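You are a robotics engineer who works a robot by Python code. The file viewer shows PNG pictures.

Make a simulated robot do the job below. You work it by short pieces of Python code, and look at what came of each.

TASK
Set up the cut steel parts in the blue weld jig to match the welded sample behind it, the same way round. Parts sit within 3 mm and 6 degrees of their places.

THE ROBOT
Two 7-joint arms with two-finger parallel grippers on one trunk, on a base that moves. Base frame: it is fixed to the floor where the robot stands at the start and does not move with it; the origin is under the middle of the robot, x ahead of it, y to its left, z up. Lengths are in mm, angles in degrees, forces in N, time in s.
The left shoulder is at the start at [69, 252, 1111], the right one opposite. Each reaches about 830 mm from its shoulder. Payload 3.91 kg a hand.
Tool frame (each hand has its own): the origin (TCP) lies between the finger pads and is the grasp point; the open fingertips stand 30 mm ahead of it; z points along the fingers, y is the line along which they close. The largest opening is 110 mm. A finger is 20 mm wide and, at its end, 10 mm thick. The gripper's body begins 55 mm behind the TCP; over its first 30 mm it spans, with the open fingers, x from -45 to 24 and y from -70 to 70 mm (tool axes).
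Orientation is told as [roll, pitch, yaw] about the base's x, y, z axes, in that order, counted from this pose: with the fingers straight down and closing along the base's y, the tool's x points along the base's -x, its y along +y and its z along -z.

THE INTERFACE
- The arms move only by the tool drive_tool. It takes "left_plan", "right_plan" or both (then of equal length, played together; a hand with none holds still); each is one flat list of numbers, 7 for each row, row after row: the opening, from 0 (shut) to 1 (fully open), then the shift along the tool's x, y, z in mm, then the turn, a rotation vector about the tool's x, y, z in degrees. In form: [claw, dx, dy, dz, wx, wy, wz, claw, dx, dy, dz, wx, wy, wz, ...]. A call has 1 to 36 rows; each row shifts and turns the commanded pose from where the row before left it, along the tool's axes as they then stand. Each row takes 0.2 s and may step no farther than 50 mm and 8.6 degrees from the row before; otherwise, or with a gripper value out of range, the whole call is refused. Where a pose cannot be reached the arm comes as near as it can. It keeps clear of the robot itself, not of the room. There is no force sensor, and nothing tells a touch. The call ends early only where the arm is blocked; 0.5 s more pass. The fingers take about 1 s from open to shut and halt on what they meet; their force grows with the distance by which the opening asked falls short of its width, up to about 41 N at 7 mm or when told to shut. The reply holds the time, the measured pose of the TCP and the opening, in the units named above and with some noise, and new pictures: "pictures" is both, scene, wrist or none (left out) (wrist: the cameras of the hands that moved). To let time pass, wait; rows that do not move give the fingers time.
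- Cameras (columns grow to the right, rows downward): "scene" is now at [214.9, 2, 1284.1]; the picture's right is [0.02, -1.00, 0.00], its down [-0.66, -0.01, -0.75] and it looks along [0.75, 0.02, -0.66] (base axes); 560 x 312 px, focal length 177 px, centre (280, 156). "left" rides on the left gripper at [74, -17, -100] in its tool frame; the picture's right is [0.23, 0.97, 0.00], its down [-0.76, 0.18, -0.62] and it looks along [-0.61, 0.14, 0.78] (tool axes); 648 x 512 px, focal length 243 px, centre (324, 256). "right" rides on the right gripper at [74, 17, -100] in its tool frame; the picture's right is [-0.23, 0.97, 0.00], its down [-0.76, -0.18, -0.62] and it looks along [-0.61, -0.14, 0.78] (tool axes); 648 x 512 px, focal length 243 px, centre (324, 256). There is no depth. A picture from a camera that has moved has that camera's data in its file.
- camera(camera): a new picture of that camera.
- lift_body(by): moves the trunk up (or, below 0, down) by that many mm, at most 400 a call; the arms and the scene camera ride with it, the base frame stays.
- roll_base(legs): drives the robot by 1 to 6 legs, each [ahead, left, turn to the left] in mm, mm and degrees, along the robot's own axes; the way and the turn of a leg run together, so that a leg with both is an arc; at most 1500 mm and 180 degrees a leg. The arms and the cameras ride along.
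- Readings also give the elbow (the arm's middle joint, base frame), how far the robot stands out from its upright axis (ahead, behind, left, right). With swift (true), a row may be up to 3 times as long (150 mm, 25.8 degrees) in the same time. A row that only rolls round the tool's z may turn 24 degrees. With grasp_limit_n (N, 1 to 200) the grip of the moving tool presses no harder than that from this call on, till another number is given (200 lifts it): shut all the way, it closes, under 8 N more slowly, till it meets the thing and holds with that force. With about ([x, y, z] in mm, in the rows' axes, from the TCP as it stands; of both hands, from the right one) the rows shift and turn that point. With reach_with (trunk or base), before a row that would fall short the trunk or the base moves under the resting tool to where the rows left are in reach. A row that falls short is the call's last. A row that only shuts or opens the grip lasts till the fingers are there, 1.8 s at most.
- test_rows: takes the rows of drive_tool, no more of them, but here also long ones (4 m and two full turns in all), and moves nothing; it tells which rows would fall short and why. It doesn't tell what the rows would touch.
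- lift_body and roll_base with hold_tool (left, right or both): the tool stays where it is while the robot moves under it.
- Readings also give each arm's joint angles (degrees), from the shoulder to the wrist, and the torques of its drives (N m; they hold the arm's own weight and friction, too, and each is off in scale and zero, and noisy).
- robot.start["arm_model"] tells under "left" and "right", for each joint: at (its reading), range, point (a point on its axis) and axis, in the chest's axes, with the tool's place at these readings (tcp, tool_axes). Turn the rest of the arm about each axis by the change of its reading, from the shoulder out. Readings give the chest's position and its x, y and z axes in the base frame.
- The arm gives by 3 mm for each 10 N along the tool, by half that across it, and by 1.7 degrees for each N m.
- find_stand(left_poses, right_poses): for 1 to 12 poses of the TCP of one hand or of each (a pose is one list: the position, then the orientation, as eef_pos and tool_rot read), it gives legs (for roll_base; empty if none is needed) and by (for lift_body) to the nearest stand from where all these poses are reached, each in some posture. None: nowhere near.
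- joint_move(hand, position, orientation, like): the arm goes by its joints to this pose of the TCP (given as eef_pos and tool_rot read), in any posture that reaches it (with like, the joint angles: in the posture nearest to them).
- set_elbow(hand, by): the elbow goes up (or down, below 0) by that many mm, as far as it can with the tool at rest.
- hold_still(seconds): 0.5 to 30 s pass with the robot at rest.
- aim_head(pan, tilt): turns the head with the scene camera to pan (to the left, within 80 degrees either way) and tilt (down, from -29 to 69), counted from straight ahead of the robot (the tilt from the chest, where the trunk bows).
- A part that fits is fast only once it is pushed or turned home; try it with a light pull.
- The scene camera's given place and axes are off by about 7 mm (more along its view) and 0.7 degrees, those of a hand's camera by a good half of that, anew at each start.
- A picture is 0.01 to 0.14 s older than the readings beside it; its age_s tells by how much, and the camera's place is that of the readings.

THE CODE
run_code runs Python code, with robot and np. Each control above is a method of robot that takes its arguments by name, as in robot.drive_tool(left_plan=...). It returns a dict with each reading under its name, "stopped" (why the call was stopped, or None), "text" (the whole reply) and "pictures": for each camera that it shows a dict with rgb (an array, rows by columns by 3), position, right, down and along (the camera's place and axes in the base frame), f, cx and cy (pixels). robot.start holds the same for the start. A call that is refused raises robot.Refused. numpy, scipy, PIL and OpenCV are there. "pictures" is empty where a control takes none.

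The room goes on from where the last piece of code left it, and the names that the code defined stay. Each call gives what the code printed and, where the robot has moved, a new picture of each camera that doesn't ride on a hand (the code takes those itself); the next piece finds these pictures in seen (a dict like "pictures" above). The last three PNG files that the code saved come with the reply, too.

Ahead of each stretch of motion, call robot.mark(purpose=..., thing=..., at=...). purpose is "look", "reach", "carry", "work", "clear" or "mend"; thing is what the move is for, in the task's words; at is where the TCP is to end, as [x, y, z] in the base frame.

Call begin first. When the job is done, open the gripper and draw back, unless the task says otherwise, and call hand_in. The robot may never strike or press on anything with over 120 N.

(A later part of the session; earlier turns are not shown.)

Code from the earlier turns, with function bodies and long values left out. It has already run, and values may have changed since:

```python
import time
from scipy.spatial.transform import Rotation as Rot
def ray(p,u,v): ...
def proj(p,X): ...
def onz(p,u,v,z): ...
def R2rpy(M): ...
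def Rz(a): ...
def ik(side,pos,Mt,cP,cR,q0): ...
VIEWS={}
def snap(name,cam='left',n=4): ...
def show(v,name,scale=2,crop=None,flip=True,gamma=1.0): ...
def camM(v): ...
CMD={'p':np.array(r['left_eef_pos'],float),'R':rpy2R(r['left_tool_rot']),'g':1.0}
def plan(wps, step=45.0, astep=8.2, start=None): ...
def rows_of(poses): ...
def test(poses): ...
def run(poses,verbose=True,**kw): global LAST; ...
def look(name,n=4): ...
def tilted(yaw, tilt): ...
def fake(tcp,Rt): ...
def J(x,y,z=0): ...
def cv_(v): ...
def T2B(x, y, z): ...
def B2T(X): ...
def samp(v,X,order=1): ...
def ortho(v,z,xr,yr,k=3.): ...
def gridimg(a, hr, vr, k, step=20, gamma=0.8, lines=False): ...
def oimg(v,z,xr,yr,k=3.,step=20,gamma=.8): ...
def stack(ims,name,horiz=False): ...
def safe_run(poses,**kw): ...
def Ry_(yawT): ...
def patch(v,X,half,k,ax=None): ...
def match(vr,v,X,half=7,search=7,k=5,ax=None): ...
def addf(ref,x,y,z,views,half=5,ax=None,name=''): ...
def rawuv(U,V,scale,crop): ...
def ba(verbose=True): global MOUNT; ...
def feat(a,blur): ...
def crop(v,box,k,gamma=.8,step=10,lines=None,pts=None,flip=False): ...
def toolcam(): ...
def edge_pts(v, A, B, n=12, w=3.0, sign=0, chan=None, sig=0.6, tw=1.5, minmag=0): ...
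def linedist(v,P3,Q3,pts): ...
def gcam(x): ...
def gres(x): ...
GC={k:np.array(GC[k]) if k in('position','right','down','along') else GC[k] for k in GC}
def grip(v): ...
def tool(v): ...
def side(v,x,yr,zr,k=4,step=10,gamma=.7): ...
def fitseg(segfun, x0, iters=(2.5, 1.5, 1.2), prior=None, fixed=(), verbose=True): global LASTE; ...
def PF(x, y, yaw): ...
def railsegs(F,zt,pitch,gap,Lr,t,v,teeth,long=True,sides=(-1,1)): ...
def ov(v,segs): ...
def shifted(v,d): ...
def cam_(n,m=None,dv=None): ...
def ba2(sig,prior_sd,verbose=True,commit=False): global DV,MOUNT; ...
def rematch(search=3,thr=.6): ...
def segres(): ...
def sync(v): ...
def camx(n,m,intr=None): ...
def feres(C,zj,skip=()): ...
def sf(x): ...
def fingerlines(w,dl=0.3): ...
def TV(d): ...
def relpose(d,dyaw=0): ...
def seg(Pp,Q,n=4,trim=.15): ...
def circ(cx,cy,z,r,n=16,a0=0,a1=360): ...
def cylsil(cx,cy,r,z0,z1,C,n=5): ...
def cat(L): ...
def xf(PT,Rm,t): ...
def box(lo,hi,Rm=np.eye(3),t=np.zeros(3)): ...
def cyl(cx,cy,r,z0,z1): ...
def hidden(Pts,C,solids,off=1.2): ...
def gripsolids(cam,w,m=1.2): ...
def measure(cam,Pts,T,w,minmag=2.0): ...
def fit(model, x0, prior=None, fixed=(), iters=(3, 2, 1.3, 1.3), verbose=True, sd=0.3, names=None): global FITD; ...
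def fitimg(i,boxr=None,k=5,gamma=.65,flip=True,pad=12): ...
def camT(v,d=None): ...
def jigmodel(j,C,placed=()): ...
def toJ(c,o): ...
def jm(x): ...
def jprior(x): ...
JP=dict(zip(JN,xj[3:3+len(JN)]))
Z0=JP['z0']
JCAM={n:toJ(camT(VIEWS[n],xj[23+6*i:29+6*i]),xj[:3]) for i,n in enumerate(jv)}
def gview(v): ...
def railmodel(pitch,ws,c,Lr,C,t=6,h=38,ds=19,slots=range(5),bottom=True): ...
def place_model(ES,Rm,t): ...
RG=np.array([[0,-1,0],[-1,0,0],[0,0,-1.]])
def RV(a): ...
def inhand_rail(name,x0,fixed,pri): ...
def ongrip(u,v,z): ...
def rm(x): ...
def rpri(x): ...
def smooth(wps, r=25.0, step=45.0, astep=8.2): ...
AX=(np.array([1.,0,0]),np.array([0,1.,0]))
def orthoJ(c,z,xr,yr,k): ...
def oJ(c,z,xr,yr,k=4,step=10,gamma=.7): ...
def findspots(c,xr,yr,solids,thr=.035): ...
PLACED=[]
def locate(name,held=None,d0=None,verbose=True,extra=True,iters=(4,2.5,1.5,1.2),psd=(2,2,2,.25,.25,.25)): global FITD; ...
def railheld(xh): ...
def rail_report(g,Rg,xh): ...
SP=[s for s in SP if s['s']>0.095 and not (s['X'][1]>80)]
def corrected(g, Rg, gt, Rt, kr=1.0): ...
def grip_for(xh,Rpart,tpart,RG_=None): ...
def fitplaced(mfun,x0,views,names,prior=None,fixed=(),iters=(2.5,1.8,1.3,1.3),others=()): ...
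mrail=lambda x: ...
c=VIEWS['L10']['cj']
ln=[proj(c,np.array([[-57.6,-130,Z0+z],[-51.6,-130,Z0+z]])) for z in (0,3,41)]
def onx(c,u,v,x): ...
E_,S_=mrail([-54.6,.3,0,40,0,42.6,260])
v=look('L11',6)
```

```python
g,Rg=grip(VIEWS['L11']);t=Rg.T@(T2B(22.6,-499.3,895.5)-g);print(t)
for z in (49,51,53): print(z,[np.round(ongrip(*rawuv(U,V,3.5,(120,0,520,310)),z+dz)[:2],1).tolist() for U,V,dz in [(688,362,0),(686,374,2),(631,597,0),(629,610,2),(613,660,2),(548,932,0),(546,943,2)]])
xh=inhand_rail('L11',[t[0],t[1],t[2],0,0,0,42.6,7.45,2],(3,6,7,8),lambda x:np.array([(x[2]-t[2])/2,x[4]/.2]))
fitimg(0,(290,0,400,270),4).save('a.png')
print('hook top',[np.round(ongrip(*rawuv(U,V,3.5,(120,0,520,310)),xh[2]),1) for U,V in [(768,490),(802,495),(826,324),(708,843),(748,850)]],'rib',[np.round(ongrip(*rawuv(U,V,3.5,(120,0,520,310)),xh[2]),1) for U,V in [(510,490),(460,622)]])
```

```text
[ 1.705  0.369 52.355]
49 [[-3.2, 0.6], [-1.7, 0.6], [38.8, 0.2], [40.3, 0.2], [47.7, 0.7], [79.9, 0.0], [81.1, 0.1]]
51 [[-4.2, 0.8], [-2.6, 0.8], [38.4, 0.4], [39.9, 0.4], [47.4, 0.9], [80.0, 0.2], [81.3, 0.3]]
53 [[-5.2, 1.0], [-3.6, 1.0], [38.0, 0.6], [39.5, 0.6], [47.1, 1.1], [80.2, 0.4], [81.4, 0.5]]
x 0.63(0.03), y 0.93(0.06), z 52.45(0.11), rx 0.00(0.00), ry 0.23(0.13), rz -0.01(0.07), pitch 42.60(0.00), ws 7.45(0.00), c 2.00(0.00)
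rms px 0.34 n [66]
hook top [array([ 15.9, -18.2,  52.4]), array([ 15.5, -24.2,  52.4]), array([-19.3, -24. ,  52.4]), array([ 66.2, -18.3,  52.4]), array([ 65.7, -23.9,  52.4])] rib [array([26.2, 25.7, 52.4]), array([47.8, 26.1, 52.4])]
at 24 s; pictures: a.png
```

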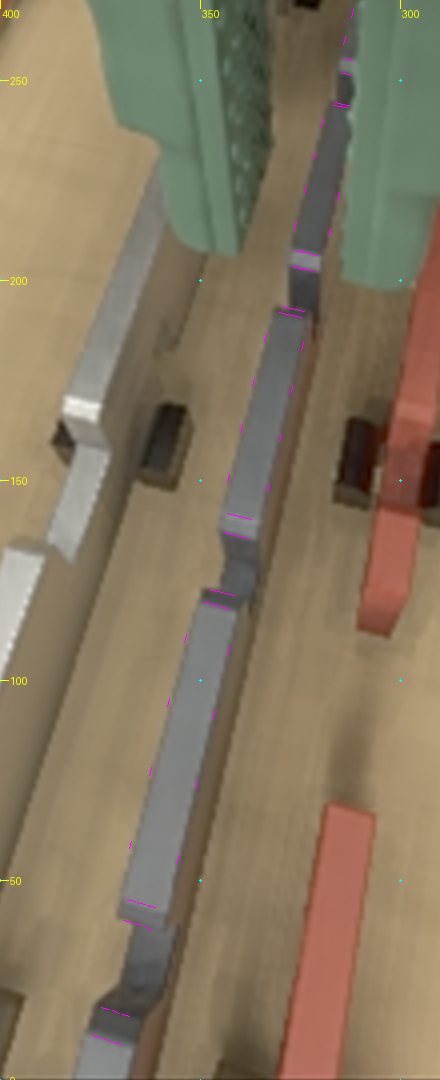

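```python
def toolrel(d,rz=0,ry=0): return CMD['p']+CMD['R']@np.array(d,float),CMD['R']@RV([0,ry,rz])
pm,Rr=toolrel([0.6,0.9,15]);p,_=toolrel([0.6,0.9,39.5])
ps=[(pm,Rr,10.7/110)]+plan([(p,Rr,10.7,9)],start=(pm,Rr,10.7/110))+[(p,Rr,0.)]
safe_run(ps);v=look('L12',4)
xh=inhand_rail('L12',[0,0.3,13,0,0,0,42.6,7.45,2],(3,6,7,8),lambda x:np.array([(x[2]-13)/2,x[4]/.3]))
show(v,'a.png',2.5,(120,0,520,310),gamma=.75)
```

```text
t 25.8 pos [ 659.  -240.7  908.9] err [-0.728 -0.127  3.4  ] roterr [ 0.117 -0.079 -0.145] w 5.8 stopped None
   q [122.8, 26.4, -97.0, 101.6, -87.7, 84.2, 0.4] tq [17.55, -0.06, 8.34, -0.85, 0.07, 0.11, -0.06] elbow [576.2, 53.1, 1128.7]
x 0.24(0.04), y 0.45(0.08), z 13.46(0.14), rx 0.00(0.00), ry 0.07(0.18), rz -0.03(0.09), pitch 42.60(0.00), ws 7.45(0.00), c 2.00(0.00)
rms px 0.38 n [43]
at 26 s; pictures: scene, a.png
```

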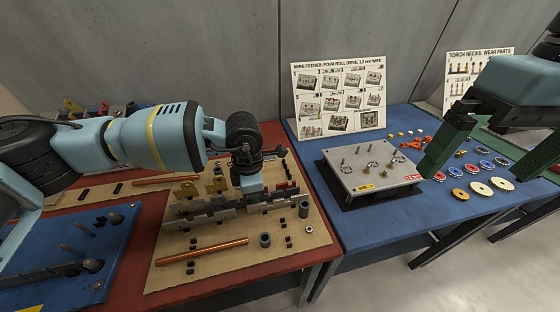

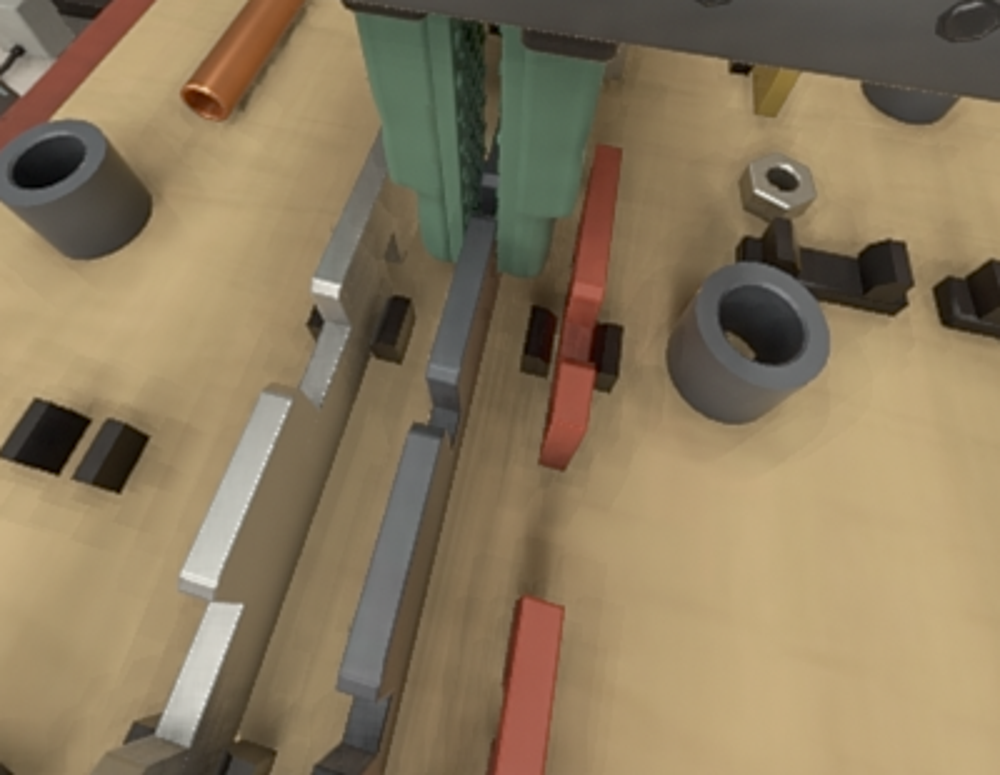

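```python
p0=B2T(CMD['p'])
robot.mark(purpose='carry',thing='far rail',at=list(map(float,T2B(55,0,Z0+53))))
ps=smooth([(T2B(p0[0],p0[1],992),None,0,25),(T2B(52,-200,992),Ry_(90),0),(T2B(52,-1,Z0+53+45),Ry_(90),0,35)],r=30)
safe_run(ps);v=look('L13',6)
RF=(3,6,7,8)
xh=inhand_rail('L13',xh,RF,lambda x:np.array([(x[2]-13)/2,x[4]/.5]))
g,Rg=locate('L13',railheld(xh)[1]);rail_report(g,Rg,xh)
fitimg(0,(130,0,560,310),3.2).save('a.png')
```

```text
t 29.5 pos [601.7 254.9 963.7] err [ 2.351 -0.458  0.095] roterr [-0.062 -0.215 -0.044] w 5.8 stopped None
   q [126.2, 92.7, -89.3, 100.2, -88.9, 97.6, -67.1] tq [7.35, -2.24, 10.25, -0.53, -0.11, 0.22, 0.0] elbow [296.2, 292.0, 1111.0]
x 0.26(0.04), y 0.44(0.08), z 13.43(0.14), rx 0.00(0.00), ry 0.13(0.22), rz 0.04(0.09), pitch 42.60(0.00), ws 7.45(0.00), c 2.00(0.00)
rms px 0.38 n [43]
L13 d [ 1.69  1.27 -0.61 -0.12  0.1  -0.04] sd [0.38 0.33 0.42 0.07 0.11 0.05] edges 66 rms 0.56 spots 12 rms px 0.14
   grip [ 55.98  -0.45 963.41] rpy [-0.08  0.28 90.03] | cmd [ 52.   -1.  963.6] [ 0.  0. 90.] | read [ 54.2  -1.9 963.7]
  rail bottom at -130 [  55.61 -131.06   45.32]
  rail bottom at -110 [  55.61 -111.06   45.18]
  rail bottom at 0 [55.62 -1.06 44.38]
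  rail bottom at 110 [ 55.62 108.94  43.58]
  rail bottom at 130 [ 55.62 128.94  43.44]
at 29 s; pictures: scene, a.png
```

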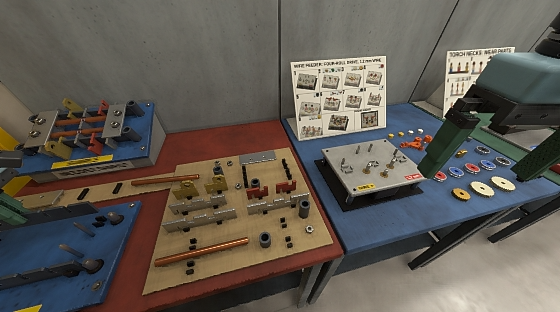

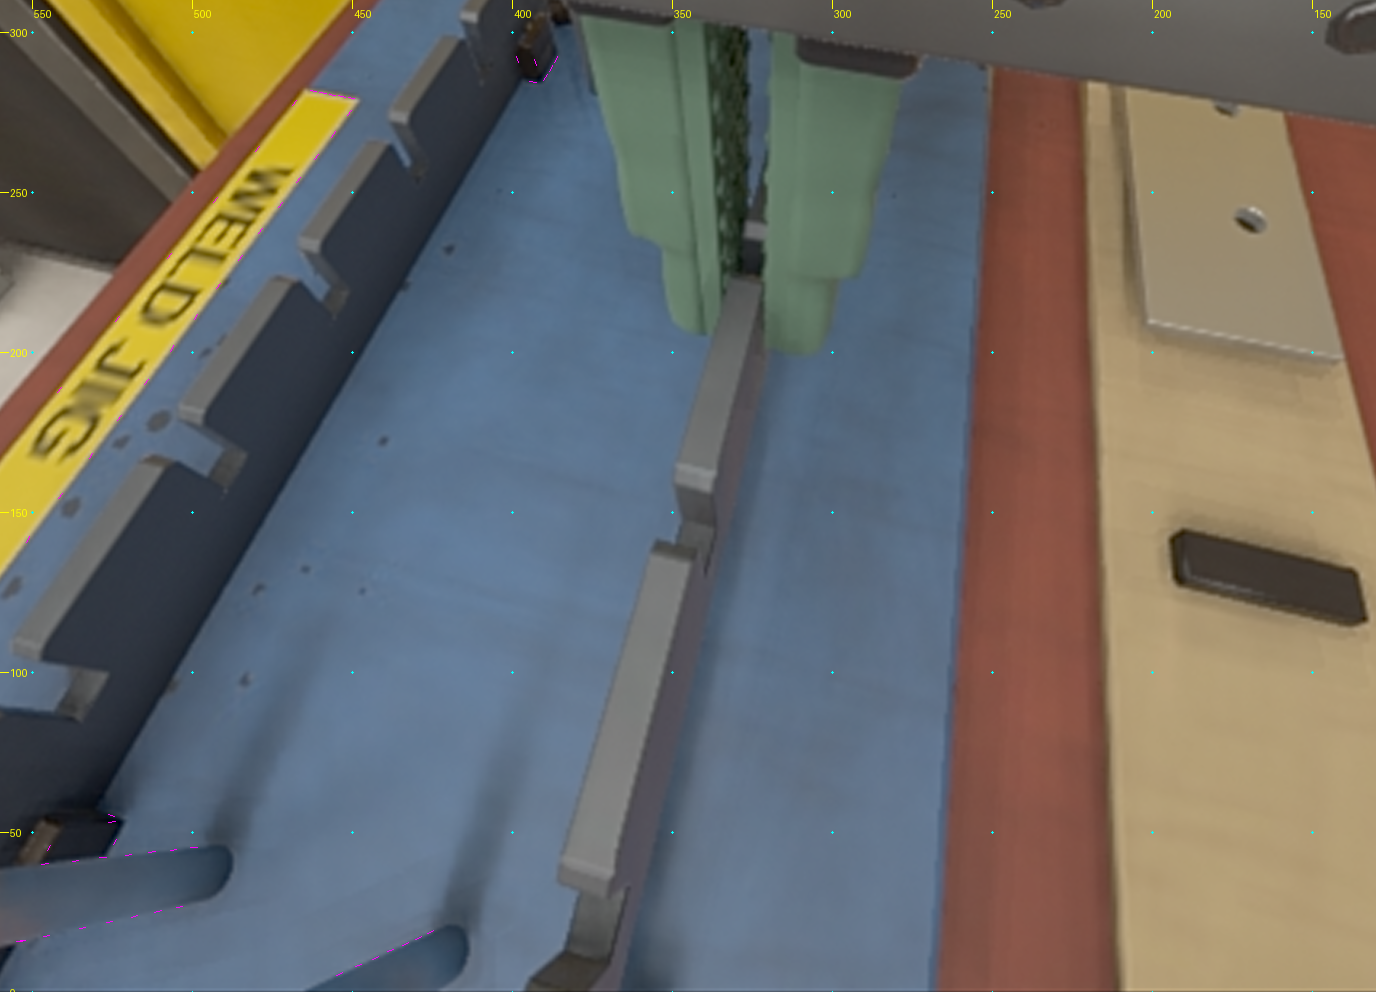

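```python
JP.update(xr=55,xs=24,ys=105,yp=145,h0=102.1,h1=117.9,hs=61,xe=108.3)
def jigmodel0(j,C,_f=jigmodel): return _f(j,C)
def jigmodel(j,C):
    E,S=jigmodel0(j,C);z=j['z0']
    E=cat([E,seg((j['xe'],-170,z-.5),(j['xe'],170,z-.5),24,.03)]) if C[0]<100 else E
    return E,S
def railside(pitch,ws,h,ds,s,t=6):
    cs=[k*pitch for k in (-2,-1,0,1,2)];E=[seg((s*t/2,-98,-h),(s*t/2,98,-h),16,.03)]
    for a in cs:
        for d in (-1,1): E.append(seg((s*t/2,a+d*ws/2,-3),(s*t/2,a+d*ws/2,-ds+1),3,.15))
        E.append(seg((s*t/2,a-ws/2,-ds),(s*t/2,a+ws/2,-ds),1))
    return cat(E)
for n in ('L0','L3'):
    c=JCAM[n];b=camT(VIEWS[n]);VIEWS[n]['cj']=c;VIEWS[n]['d']=np.r_[c['position']-b['position'],np.degrees(Rot.from_matrix(camM(c)@camM(b).T).as_rotvec())]
gv=['L0','L3','L7','L8','L9','L10','L13'];withrail={'L10','L13'}
heldS={'L7':1,'L8':1,'L9':1,'L13':1}
def heldsolids(c,held,m=1.5):
    Rg=camM(c)@camM(GC).T;g=c['position']-Rg@GC['position'];return [box(s[1]-m,s[2]+m,Rg@s[3],Rg@s[4]+g) for s in held]
SOL={}
for n in gv:
    c=VIEWS[n]['cj'];SOL[n]=jigmodel(JP,c['position'])[1]+gripsolids(c,VIEWS[n]['w'])+(heldsolids(c,railheld(xh)[1],2.5) if n in heldS else [])+(PLACED[0]['S'] if n in withrail else [])
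# spot tracks
for s in SP:
    s['obs']={'L3':proj(s['ref'],s['X'])}
    for n in gv:
        if n=='L3': continue
        c=VIEWS[n]['cj'];ring=s['X']+np.array([[a,b,0] for a in (-1,0,1) for b in (-1,0,1)])*s['half'];uv=proj(c,ring)
        if uv.min()<2 or uv[:,0].max()>646 or hidden(ring,c['position'],SOL[n]).any(): continue
        u,sc=match(s['ref'],c,s['X'],s['half'],2,ax=AX)
        if u is not None and sc>.8: s['obs'][n]=u
BASE={n:camT(VIEWS[n]) for n in gv};EJ={n:jigmodel(JP,VIEWS[n]['cj']['position'])[0] for n in gv}
GN=['x','y','yaw','top','tilt','pitch','L','ds','df','xe','lx0','lx1','ly0','ly1']
def gcams(x):
    C={}
    for i,n in enumerate(gv):
        C[n]=shifted(BASE[n],x[len(GN)+6*i:len(GN)+6*i+6]);C[n]['f']=242.8+x[8]
    return C
def gm(x):
    C=gcams(x);out=[];Rr=Rz(x[2])@RV([x[4],0,0]);t=np.array([x[0],x[1],Z0+x[3]])
    Er=place_model(railmodel(x[5],7.45,2,x[6],None,h=40,ds=20),Rr,t)[0];Es=xf(railside(x[5],7.45,x[3],x[7],1),Rr,t)
    a,b,c,d=x[10:14];z=Z0
    El=cat([seg((b,c,z),(b,d,z),16,.04),seg((a,c,z),(b,c,z),5),seg((a,d,z),(b,d,z),5),seg((a,c,z),(a,d,z),8,.04),seg((x[9],-170,z-.5),(x[9],170,z-.5),24,.03)])
    for n in gv:
        E=[(EJ[n][0][:-58],EJ[n][1][:-58]),El]
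        if n in withrail: E.append(Er)
        if n=='L13': E.append(Es)
        out.append((C[n],cat(E),SOL[n]))
    return out
def spotX(s,C): 
    Xs=np.array([onz(C[n],*u,Z0) for n,u in s['obs'].items()]);w=np.array([1/np.sum((X-C[n]['position'])**2) for X,n in zip(Xs,s['obs'])]);return (Xs*w[:,None]).sum(0)/w.sum()
def gpri(x):
    C=gcams(x);r=list((x[len(GN):].reshape(-1,6)/[1.5,1.5,1.5,.18,.18,.18]).ravel())+[x[8]/1.]
    for s in SP:
        if len(s['obs'])>1:
            X=spotX(s,C)
            for n,u in s['obs'].items(): r+=list((proj(C[n],X)-u)/.2)
    r=np.array(r);return r
x0=np.r_[-54.6,.3,0,40,0,42.6,260,20,0,108.3,JP['lx0'],JP['lx1'],JP['ly0'],JP['ly1'],np.concatenate([VIEWS[n]['d'] for n in gv])]
t0=time.time();xg=fit(gm,x0,gpri,names=GN,iters=(2,1.4,1.2));print(np.round(xg[len(GN):].reshape(-1,6),2),time.time()-t0)
fitimg(6,(380,20,600,310),4).save('a.png')
```

```text
x -54.63(0.07), y 0.58(0.09), yaw 0.16(0.05), top 39.72(0.12), tilt -0.33(0.08), pitch 42.77(0.04), L 261.12(0.25), ds 20.74(0.21), df -0.05(0.18), xe 108.94(0.07), lx0 -123.35(0.07), lx1 -102.80(0.05), ly0 -80.17(0.06), ly1 80.43(0.15)
rms px 0.23 n [269, 264, 63, 35, 33, 220, 214]
[[ 0.14  0.55  1.24  0.1   0.13  0.1 ]
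 [ 1.3  -1.42 -0.14 -0.11  0.06  0.04]
 [ 0.99 -0.26  0.35 -0.23  0.04 -0.03]
 [ 0.61 -0.1  -0.18 -0.12  0.05 -0.09]
 [ 1.14 -0.65  0.18 -0.2  -0.09  0.05]
 [-0.03 -1.24  0.58 -0.09  0.11 -0.01]
 [ 1.6   1.67  0.7  -0.22 -0.08  0.03]] 20.824798107147217
at 29 s; pictures: a.png
```

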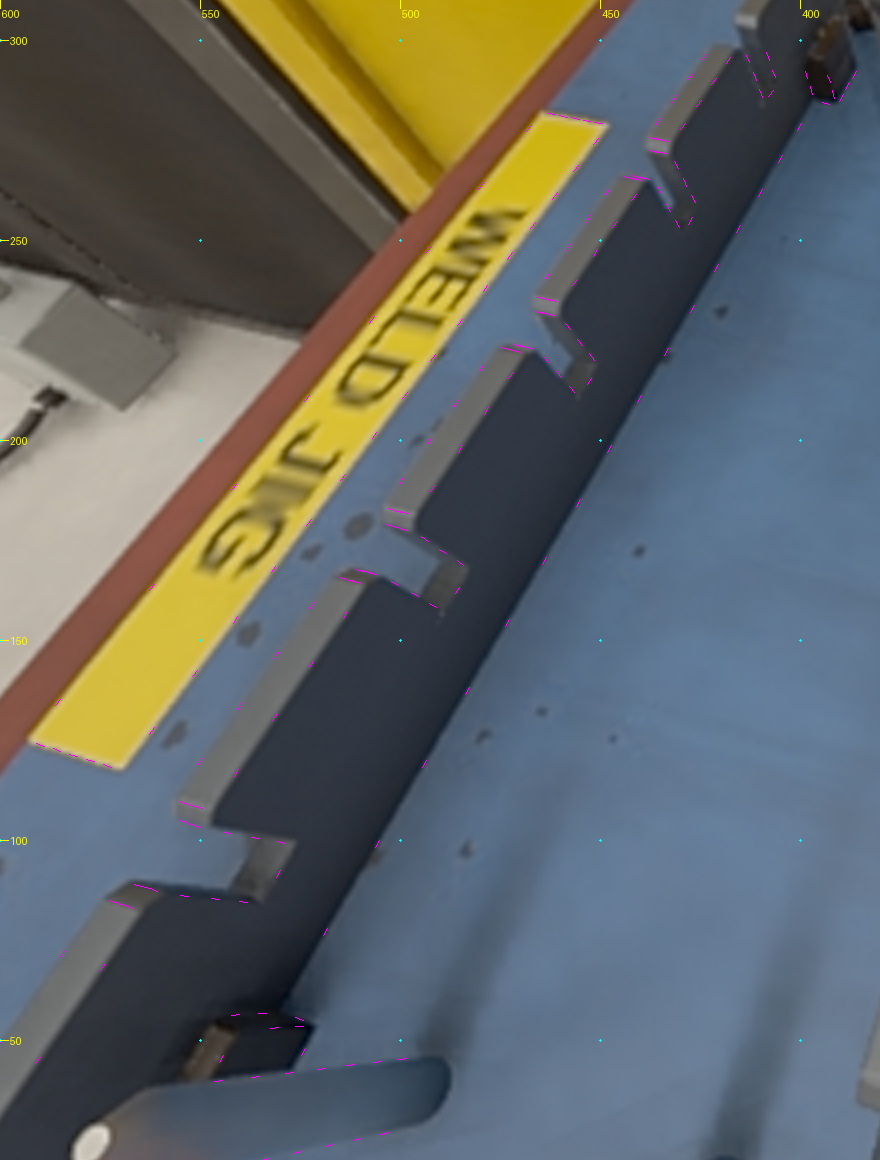

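```python
C=gcams(xg)
for n in gv: C[n]['f']=242.8;VIEWS[n]['cj']=C[n]
for s in SP: s['ref']=C['L3'];s['X']=onz(C['L3'],*s['obs']['L3'],Z0);s['Xm']=spotX(s,C)
print('spot shifts',np.round(np.abs([s['Xm']-s['X'] for s in SP]).max(0),2),np.round(np.std([s['Xm']-s['X'] for s in SP],0),2))
JP.update(xe=xg[9],lx0=xg[10],lx1=xg[11],ly0=xg[12],ly1=xg[13])
PITCH=42.77
def railheld(xh): return place_model(railmodel(PITCH,7.45,2,260.6,None,h=40,ds=20.5),RV(xh[3:6])@RG,xh[:3])
def railplaced(x,y,yaw,top=39.8):
    Rr=Rz(yaw);t=np.array([x,y,Z0+top]);E,S=place_model(railmodel(PITCH,7.45,2,260.6,None,h=40,ds=20.5),Rr,t)
    return dict(E=cat([E]+[xf(railside(PITCH,7.45,top,20.6,s),Rr,t) for s in (-1,1)]),S=S,sd=.5)
PLACED[:]=[dict(name='railN',**railplaced(-54.63,.5,.12))]
xh[6]=PITCH;xh=inhand_rail('L13',xh,RF,lambda x:np.array([(x[2]-13.5)/2,x[4]/.2]))
g,Rg=locate('L13',railheld(xh)[1]);rail_report(g,Rg,xh)
gt,Rt=grip_for(xh,np.eye(3),[55,0.4,Z0+40+22])
p,Rr=corrected(g,Rg,gt,Rt,.6)
safe_run(plan([(p,Rr,0,15)]));v=look('L14',6)
xh=inhand_rail('L14',xh,RF,lambda x:np.array([(x[2]-13.5)/2,x[4]/.2]))
g,Rg=locate('L14',railheld(xh)[1]);rail_report(g,Rg,xh)
```

```text
spot shifts [0.18 0.3  0.  ] [0.06 0.11 0.  ]
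x -0.02(0.04), y 0.50(0.08), z 13.84(0.13), rx 0.00(0.00), ry 0.03(0.16), rz 0.05(0.09), pitch 42.77(0.00), ws 7.45(0.00), c 2.00(0.00)
rms px 0.38 n [43]
L13 d [ 1.96  0.84 -0.6  -0.02  0.17 -0.03] sd [0.18 0.19 0.15 0.04 0.05 0.03] edges 232 rms 0.79 spots 12 rms px 0.16
   grip [ 56.12  -0.71 963.56] rpy [-0.01  0.18 90.04] | cmd [ 52.   -1.  963.6] [ 0.  0. 90.] | read [ 54.2  -1.9 963.7]
  rail bottom at -130 [  55.62 -130.88   44.59]
  rail bottom at -110 [  55.62 -110.88   44.52]
  rail bottom at 0 [55.63 -0.88 44.12]
  rail bottom at 110 [ 55.64 109.12  43.71]
  rail bottom at 130 [ 55.64 129.12  43.64]
t 30.3 pos [601.  255.9 941.4] err [ 2.459 -0.41  -0.088] roterr [-0.184 -0.244  0.052] w 5.8 stopped None
   q [123.9, 93.1, -90.7, 100.6, -89.5, 93.9, -67.2] tq [7.98, -2.31, 10.67, -1.05, -0.06, 0.31, -0.06] elbow [296.3, 290.9, 1109.1]
x -0.06(0.04), y 0.50(0.08), z 13.89(0.14), rx 0.00(0.00), ry 0.03(0.16), rz 0.06(0.08), pitch 42.77(0.00), ws 7.45(0.00), c 2.00(0.00)
rms px 0.39 n [43]
L14 d [-0.39 -0.95  1.26 -0.14 -0.21  0.16] sd [0.16 0.17 0.12 0.04 0.05 0.03] edges 200 rms 0.69 spots 9 rms px 0.23
   grip [ 55.85   0.22 942.9 ] rpy [-0.28  0.15 90.21] | cmd [ 51.38   0.08 941.49] [ 0.01 -0.13 90.  ] | read [ 53.7  -0.8 941.4]
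  rail bottom at -130 [  55.95 -129.88   23.81]
  rail bottom at -110 [  55.9  -109.88   23.75]
  rail bottom at 0 [55.62  0.12 23.4 ]
  rail bottom at 110 [ 55.33 110.12  23.05]
  rail bottom at 130 [ 55.28 130.12  22.99]
at 30 s; pictures: scene
```

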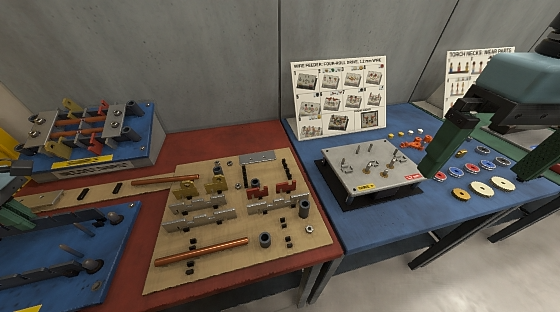

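```python
gt,Rt=grip_for(xh,np.eye(3),[54.8,0.5,Z0+40-0.4])
p,Rr=corrected(g,Rg,gt,Rt,.5)
pm=p.copy();pm[2]+=19
safe_run(plan([(pm,Rr,0,8),(p,Rr,0,6.5)]));v=look('L15',6)
xh=inhand_rail('L15',xh,RF,lambda x:np.array([(x[2]-13.5)/2,x[4]/.2]))
g,Rg=locate('L15',railheld(xh)[1]);rail_report(g,Rg,xh)
```

```text
t 31.5 pos [601.2 258.1 918.1] err [3.242 1.685 0.413] roterr [-0.07  -0.263 -0.274] w 5.8 stopped None
   q [121.4, 93.4, -92.3, 100.7, -90.1, 90.0, -67.6] tq [8.24, -1.57, 10.57, -0.73, -0.04, 0.11, -0.07] elbow [296.9, 294.5, 1107.8]
x -0.02(0.04), y 0.41(0.08), z 13.76(0.14), rx 0.00(0.00), ry 0.03(0.16), rz 0.06(0.09), pitch 42.77(0.00), ws 7.45(0.00), c 2.00(0.00)
rms px 0.4 n [43]
L15 d [ 0.6   0.41 -0.43 -0.06  0.04 -0.09] sd [0.14 0.16 0.11 0.04 0.05 0.04] edges 159 rms 0.9 spots 10 rms px 0.15
   grip [ 54.97   0.63 919.02] rpy [ 0.03  0.05 89.71] | cmd [ 50.83   0.29 917.69] [ 0.15 -0.22 89.93] | read [ 54.3   1.4 918.1]
  rail bottom at -130 [  53.75 -129.42   -0.15]
  rail bottom at -110 [  53.87 -109.42   -0.18]
  rail bottom at 0 [54.53  0.58 -0.35]
  rail bottom at 110 [ 55.19 110.58  -0.51]
  rail bottom at 130 [ 55.31 130.58  -0.54]
at 31 s; pictures: scene
```

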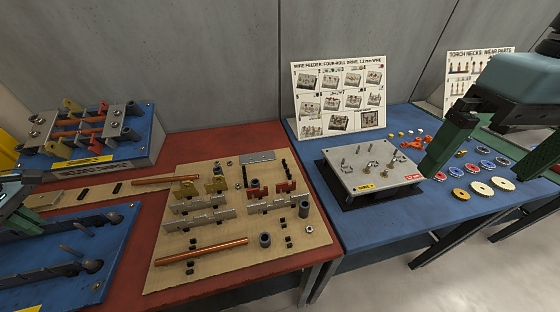

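```python
PLACED.append(dict(name='railF',**railplaced(54.7,.58,-.2)))
def release(thing,wopen,nxt,path,r=30):
    robot.mark(purpose='clear',thing=thing,at=list(map(float,path[0][0])))
    safe_run([(CMD['p'].copy(),CMD['R'].copy(),wopen/110)],verbose=False)
    robot.mark(purpose='reach',thing=nxt,at=list(map(float,path[-1][0])))
    return safe_run(smooth(path,r=r))
p0=B2T(CMD['p'])
release('far rail',20,'short rib',[(T2B(p0[0],p0[1],980),None,20,30),(T2B(45,-290,980),Ry_(90),20),(T2B(44,-348,945),Ry_(90),20,35)])
v=look('L16',6);show(v,'a.png',3.5,(120,0,520,310),gamma=.75)
c=camT(v);stack([oJ(c,895.5,(-20,110),(-460,-260),6)],'b.png')
```

```text
t 34.8 pos [656.7 -87.9 948.4] err [ 1.715 -0.654  3.4  ] roterr [ 0.116 -0.08  -0.345] w 20.0 stopped None
   q [124.4, 51.2, -92.9, 112.5, -86.1, 90.1, -13.7] tq [14.25, -0.44, 8.88, -0.56, -0.08, 0.03, -0.03] elbow [503.1, 179.1, 1134.2]
at 35 s; pictures: scene, a.png, b.png
```

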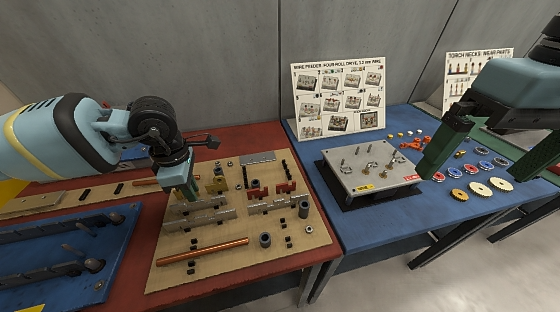

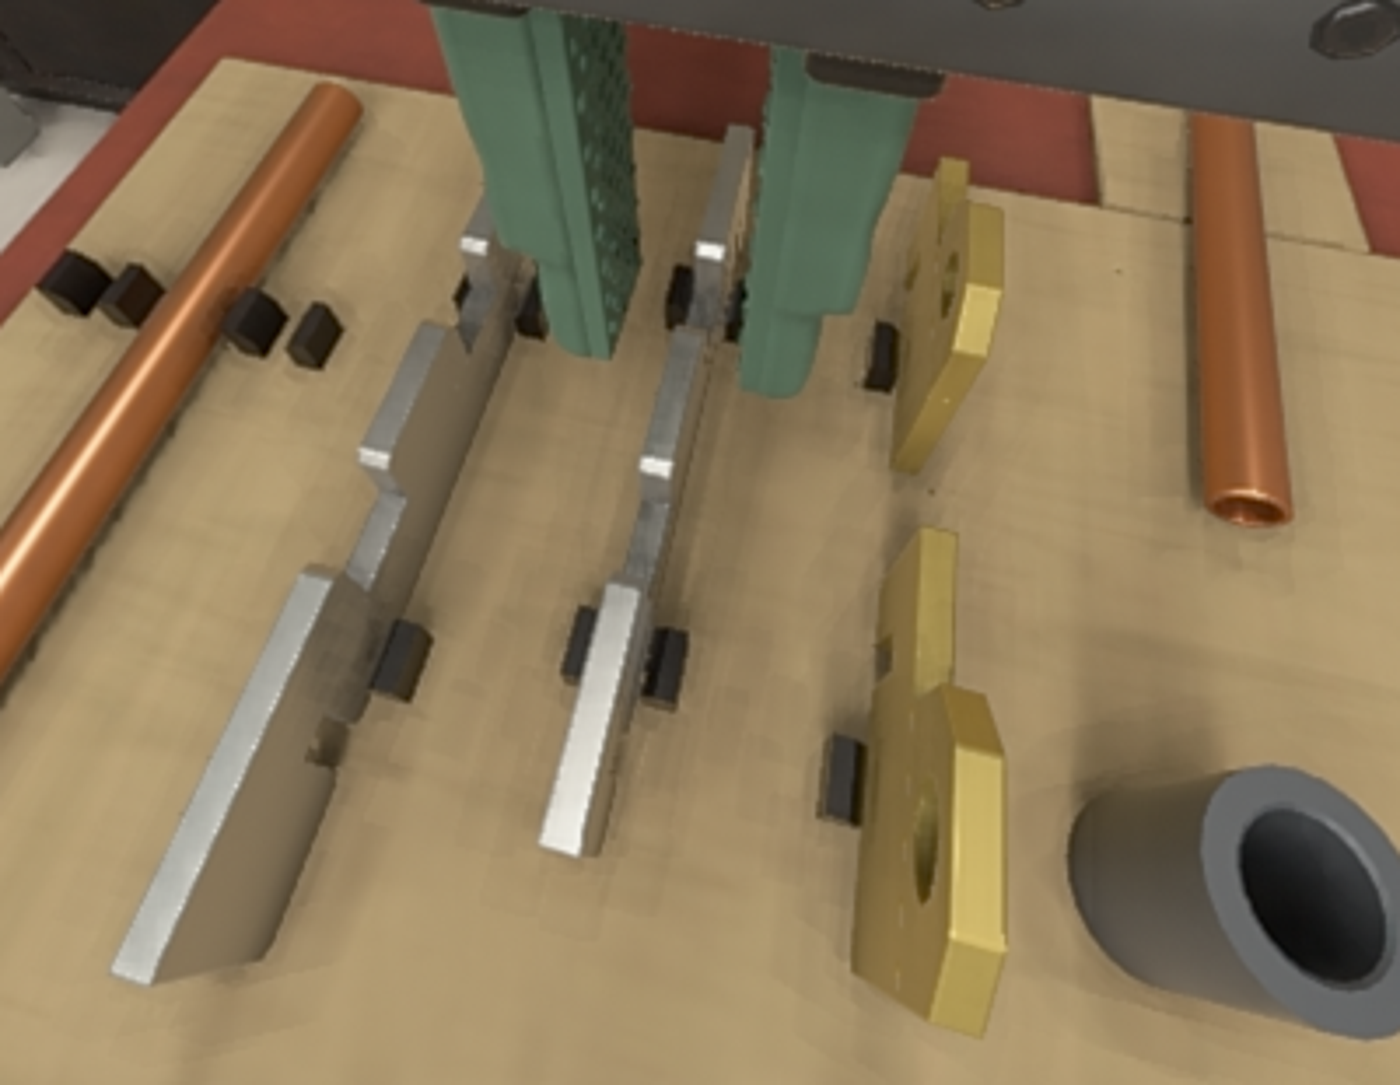

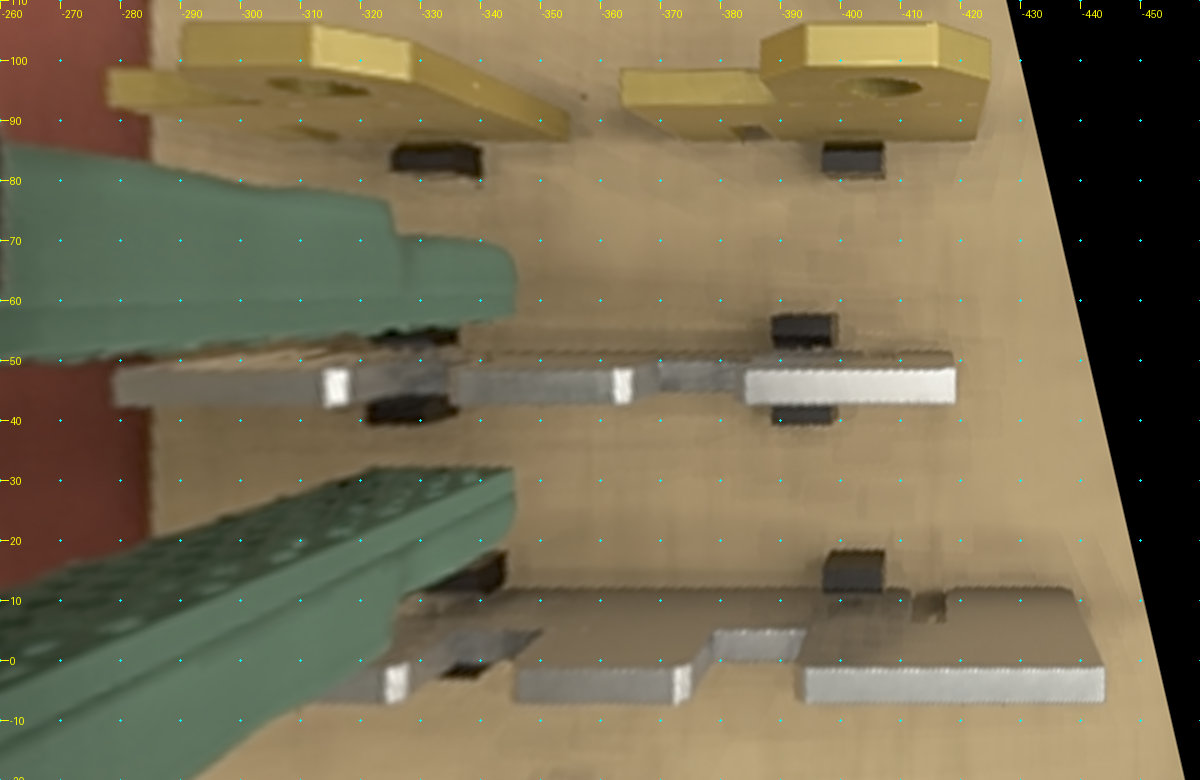

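```python
def prism(poly,boxes,t=6,dens=7.,faces=True):
    E=[];n=len(poly)
    for i in range(n):
        (a0,z0),(a1,z1)=poly[i],poly[(i+1)%n];ln=np.hypot(a1-a0,z1-z0)
        E.append(seg((-t/2,a0,z0),(t/2,a0,z0),3,.3))
        k=poly.cnt[i] if hasattr(poly,'cnt') else int(np.clip(round(ln/dens),0,6))
        if k>0:
            for s in (-1,1): E.append(seg((s*t/2,a0,z0),(s*t/2,a1,z1),k,.18))
    return cat(E),[box((-t/2+.25,a+.25,z+.25),(t/2-.25,b-.25,w-.25)) for a,b,z,w in boxes]
class Poly(list): pass
def ribmodel(L,nc=24,nw=17.2,nd=17,c=2,sc=55,sw=7.5,h=40,sd=20):
    P=[(-L/2,0)]
    for m in (-nc,nc): P+=[(m-nw/2-c,0),(m-nw/2,-c),(m-nw/2,-nd),(m+nw/2,-nd),(m+nw/2,-c),(m+nw/2+c,0)]
    P+=[(L/2,0),(L/2,-h)]
    for m in (sc,-sc): P+=[(m+sw/2+c,-h),(m+sw/2,-h+c),(m+sw/2,-h+sd),(m-sw/2,-h+sd),(m-sw/2,-h+c),(m-sw/2-c,-h)]
    P+=[(-L/2,-h)];P=Poly(P);P.cnt=[5,0,2,2,2,0,4,0,2,2,2,0,5,4,2,0,2,1,2,0,6,0,2,1,2,0,2,4]
    B=[(-L/2,L/2,-h+sd-.3,-nd+.3),(-L/2,-sc-sw/2,-h+c,-nd),(sc+sw/2,L/2,-h+c,-nd),(-sc+sw/2,sc-sw/2,-h+c,-nd),(-L/2,-sc-sw/2-c,-h,-nd),(sc+sw/2+c,L/2,-h,-nd),(-sc+sw/2+c,sc-sw/2-c,-h,-nd)]
    for a,b,ca,cb in ((-L/2,-nc-nw/2,0,c),(-nc+nw/2,nc-nw/2,c,c),(nc+nw/2,L/2,c,0)): B+=[(a,b,-nd-1,-c+.2),(a+ca,b-cb,-c-1,0)]
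    return prism(P,B)
c=camT(VIEWS['L16']);gs=gripsolids(c,20,.6)
def m(x):
    A=place_model(ribmodel(140,x[7],x[8],x[9],sc=x[11]),Rz(x[2]),np.array([x[0],x[1],x[6]]));B=place_model(ribmodel(x[10],x[7],x[8],x[9],sc=x[11]),Rz(x[5]),np.array([x[3],x[4],x[6]]))
    return [(c,cat([A[0],B[0]]),A[1]+B[1]+gs)]
xb=fit(m,[45.8,-349,0,-4,-359,0,895.5,24.2,17.3,17,170,55],names='x y yaw x2 y2 yaw2 z nc nw nd L2 sc'.split(),iters=(2,1.5,1.2,1.2))
fitimg(0,(290,20,500,290),4.5).save('a.png')
```

```text
x 45.35(0.03), y -349.26(0.04), yaw 0.01(0.04), x2 -4.60(0.07), y2 -359.28(0.06), yaw2 0.27(0.06), z 895.38(0.13), nc 24.01(0.03), nw 17.60(0.06), nd 16.99(0.20), L2 169.57(0.18), sc 54.86(0.07)
rms px 0.32 n [202]
at 35 s; pictures: a.png
```

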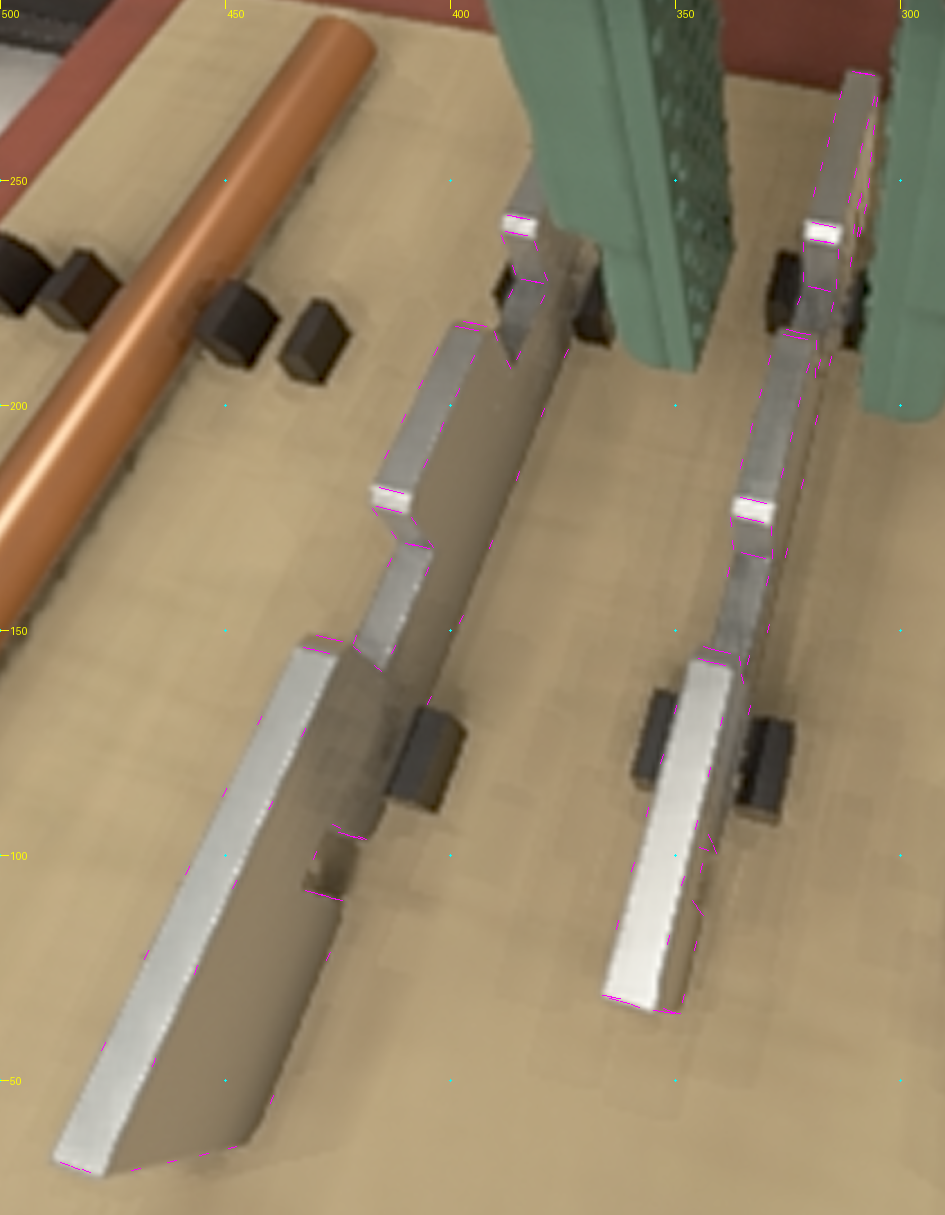

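```python
RIB={L:ribmodel(L,24,17.6,17) for L in (140,170)}
def gripT(v):
    c=camT(v);Rg=camM(c)@camM(GC).T;return c['position']-Rg@GC['position'],Rg
YOFF=0.35
def inhand(name,ES,x0,zsd=1.5,rysd=.3,RG_=None,verbose=True,iters=(3,2,1.5,1.3),fixed=(3,)):
    c=gview(VIEWS[name]);gs=gripsolids(c,VIEWS[name]['w'],.3);x0=np.array(x0[:6],float);RG_=RG if RG_ is None else RG_
    def m(x):
        E,S=place_model(ES,RV(x[3:6])@RG_,x[:3]);return [(c,E,S+gs)]
    return fit(m,x0,lambda x:np.array([(x[2]-x0[2])/zsd,(x[4]-x0[4])/rysd,x[5]/.3]),fixed=fixed,names=['x','y','z','rx','ry','rz'],iters=iters,verbose=verbose)
def descend_grip(v,Pt,yawpart,zin,wopen,name,xin=0.,slow=10,**kw):
    # Pt: point of the part (table frame, this view) that is to come to (xin,0,zin) of the grip
    g,Rg=gripT(v);t=Rg.T@(np.array(Pt)-g);dy=(R2rpy(Rg)[2]-yawpart+90)%180-90
    # vertical descent, measured sideways offset
    d=np.array(Pt)-(g+Rg@[xin,YOFF,zin]);print('part in grip',np.round(t,2),'move',np.round(d,2),'dyaw',round(-dy,2))
    Rr=Rz(-dy)@CMD['R'];p=CMD['p']+TV(d);pm=p.copy();pm[2]=CMD['p'][2]+d[2]*.4
    ps=plan([(pm,Rr,wopen,18),(p,Rr,wopen,slow)])+[(p,Rr,0.)]
    safe_run(ps,**kw);return look(name,4)
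v=descend_grip(VIEWS['L16'],[xb[0],xb[1],xb[6]],90+xb[2],10,16,'L17',slow=12)
xh=inhand('L17',RIB[140],[0,.35,10.5,0,0,0]);fitimg(0,(290,0,420,270),4).save('a.png')
```

```text
part in grip [ 1.74  2.25 52.83] move [ -1.93  -1.68 -42.83] dyaw 0.12
t 36.4 pos [654.4 -89.3 903.3] err [ 1.006 -0.052  1.131] roterr [-0.124 -0.43  -0.364] w 5.4 stopped None
   q [121.2, 51.1, -96.4, 113.4, -90.8, 85.1, -12.7] tq [15.35, -1.43, 9.03, -0.54, -0.03, 0.22, 0.01] elbow [505.6, 180.6, 1120.2]
x 0.16(0.04), y 0.53(0.09), z 9.16(0.14), rx 0.00(0.00), ry 0.11(0.10), rz -0.54(0.10)
rms px 0.38 n [58]
at 36 s; pictures: scene, a.png
```

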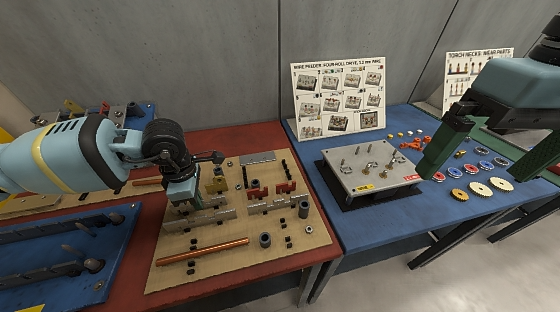

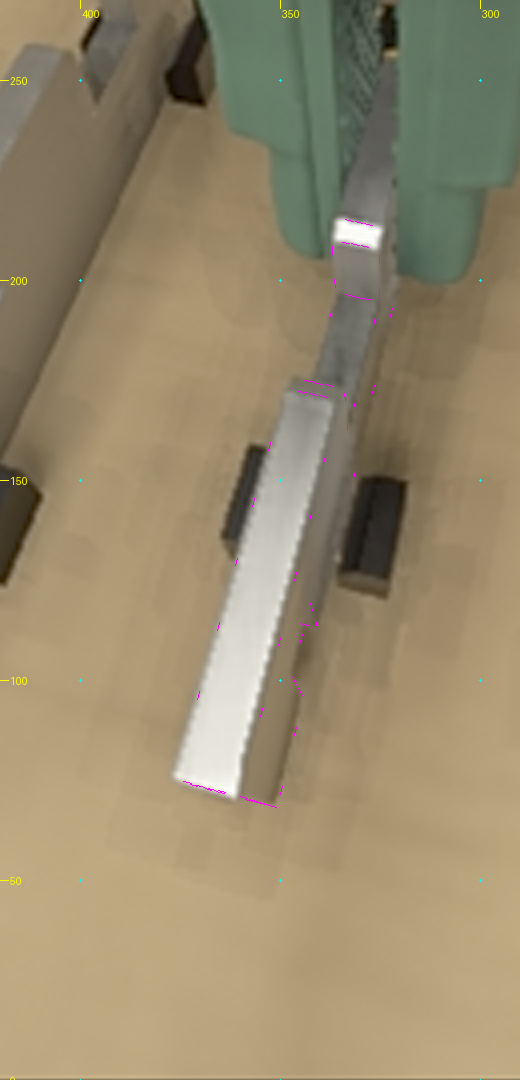

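```python
def inhand(name,ES,x0,zsd=1.5,rysd=.3,RG_=None,verbose=True,iters=(3,2,1.5,1.3),fixed=()):
    c=gview(VIEWS[name]);gs=gripsolids(c,VIEWS[name]['w'],.3);x0=np.array(x0[:6],float);RG_=RG if RG_ is None else RG_
    def m(x):
        E,S=place_model(ES,RV(x[3:6])@RG_,x[:3]);return [(c,E,S+gs)]
    return fit(m,x0,lambda x:np.array([(x[2]-x0[2])/zsd,(x[4]-x0[4])/rysd,x[5]/.2,x[3]/.4]),fixed=fixed,names=['x','y','z','rx','ry','rz'],iters=iters,verbose=verbose)
xh=inhand('L17',RIB[140],[0,.35,9.5,0,0,0])
p0=B2T(CMD['p'])
robot.mark(purpose='carry',thing='short rib',at=list(map(float,T2B(0,0,Z0+49))))
ps=smooth([(T2B(p0[0],p0[1],990),None,0,28),(T2B(-3,-50,990),Ry_(170),0),(T2B(-3,-1,Z0+52+49),Ry_(180),0,30)],r=30)
safe_run(ps);v=look('L18',6)
xh=inhand('L18',RIB[140],xh)
def heldS_(ES,xh,RG_=None): return place_model(ES,RV(xh[3:6])@(RG if RG_ is None else RG_),xh[:3])[1]
def report(g,Rg,xh,pts,RG_=None):
    Rr=Rg@RV(xh[3:6])@(RG if RG_ is None else RG_);t=g+Rg@xh[:3]
    for a in pts: print('  part point',a,np.round(t+Rr@np.array(a,float)-[0,0,Z0],2))
g,Rg=locate('L18',heldS_(RIB[140],xh));report(g,Rg,xh,[(0,-55,-40),(0,55,-40),(0,0,0)])
fitimg(0,(60,0,600,310),2.8).save('a.png')
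```

```text
x 0.17(0.04), y 0.51(0.09), z 9.10(0.14), rx 0.75(0.13), ry 0.07(0.10), rz 0.03(0.10)
rms px 0.35 n [54]
t 39.9 pos [548.  245.8 965.2] err [ 2.722  0.507 -1.405] roterr [ 0.037 -0.197 -0.045] w 5.4 stopped None
   q [133.5, 101.6, -94.0, 111.4, -89.0, 100.3, 25.4] tq [4.12, -4.9, 9.25, 0.06, -0.23, 0.2, 0.1] elbow [245.9, 292.0, 1098.6]
x -0.22(0.04), y 0.50(0.08), z 10.01(0.14), rx 0.28(0.12), ry 0.55(0.10), rz 0.01(0.09)
rms px 0.33 n [57]
L18 d [ 1.21  0.74  1.01 -0.01 -0.33  0.01] sd [0.1  0.1  0.06 0.02 0.03 0.01] edges 472 rms 0.91 spots 2 rms px 0.25
   grip [  1.5    0.83 966.66] rpy [   0.14    0.4  -179.95] | cmd [ -3.   -1.  966.6] [  0.   0. 180.] | read [ -0.2  -1.  965.2]
  part point (0, -55, -40) [57.01  0.44 51.97]
  part point (0, 55, -40) [-52.97   0.37  50.13]
  part point (0, 0, 0) [ 1.35  0.31 91.05]
at 40 s; pictures: scene, a.png
```

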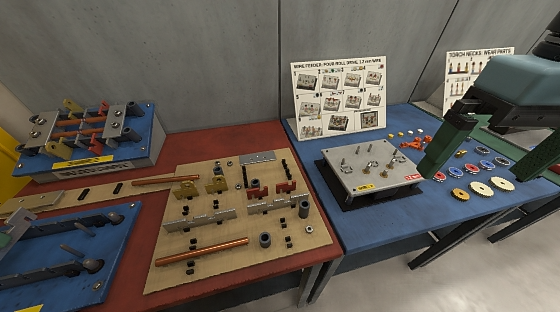

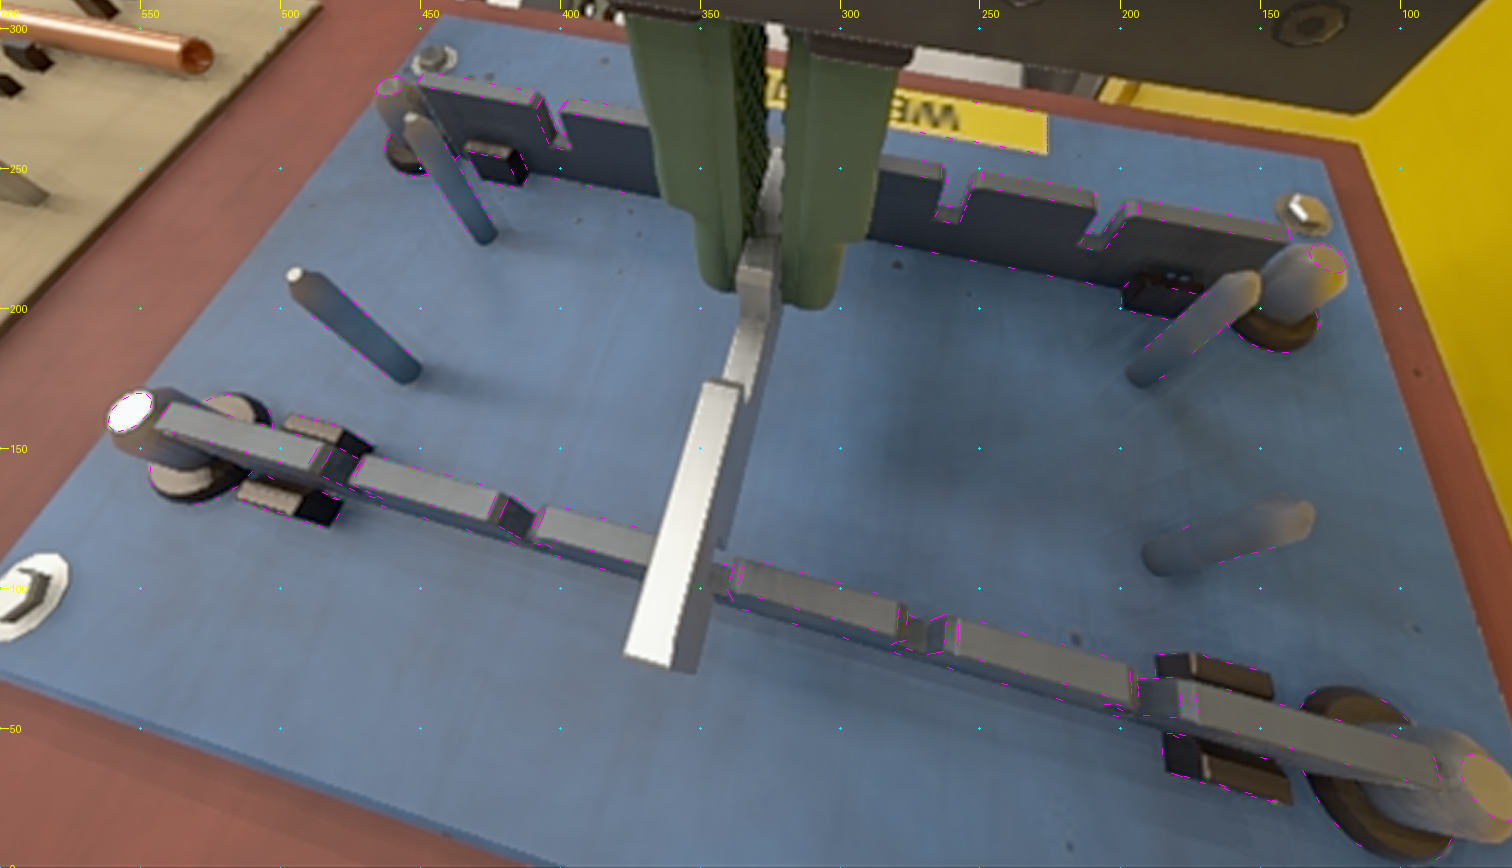

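```python
g,Rg=locate('L18',heldS_(RIB[140],xh),extra=False)
c=VIEWS['L18']['cj'];hs=heldsolids(c,heldS_(RIB[140],xh))
def mr(x):
    out=[]
    for k in (0,3):
        Rr=Rz(x[k+2]);t=np.array([x[k],x[k+1],Z0+x[6]]);E,S=place_model(railmodel(x[7],7.45,2,x[8],None,h=40,ds=20.5),Rr,t)
        out.append((cat([E]+[xf(railside(x[7],7.45,x[6],20.6,s),Rr,t) for s in (-1,1)]),S))
    return cat([o[0] for o in out]),out[0][1]+out[1][1]
xr2=fitplaced(mr,[-54.6,.5,.1,54.7,.5,-.2,39.8,42.77,260.6],['L18'],'xn yn yawn xf yf yawf top pitch L'.split(),others=hs)
fitimg(0,(80,20,560,180),3.3).save('a.png')
```

```text
L18 d [ 1.57  0.51  0.77  0.03 -0.25  0.02] sd [0.13 0.18 0.07 0.04 0.04 0.01] edges 189 rms 0.79 spots 2 rms px 0.21
   grip [  1.72   0.67 966.51] rpy [   0.1     0.32 -179.95] | cmd [ -3.   -1.  966.6] [  0.   0. 180.] | read [ -0.2  -1.  965.2]
xn -54.63(0.11), yn 0.18(0.04), yawn 0.02(0.03), xf 55.03(0.02), yf 0.52(0.03), yawf -0.23(0.01), top 39.64(0.15), pitch 42.62(0.04), L 260.21(0.26)
rms px 0.33 n [291]
at 40 s; pictures: a.png
```

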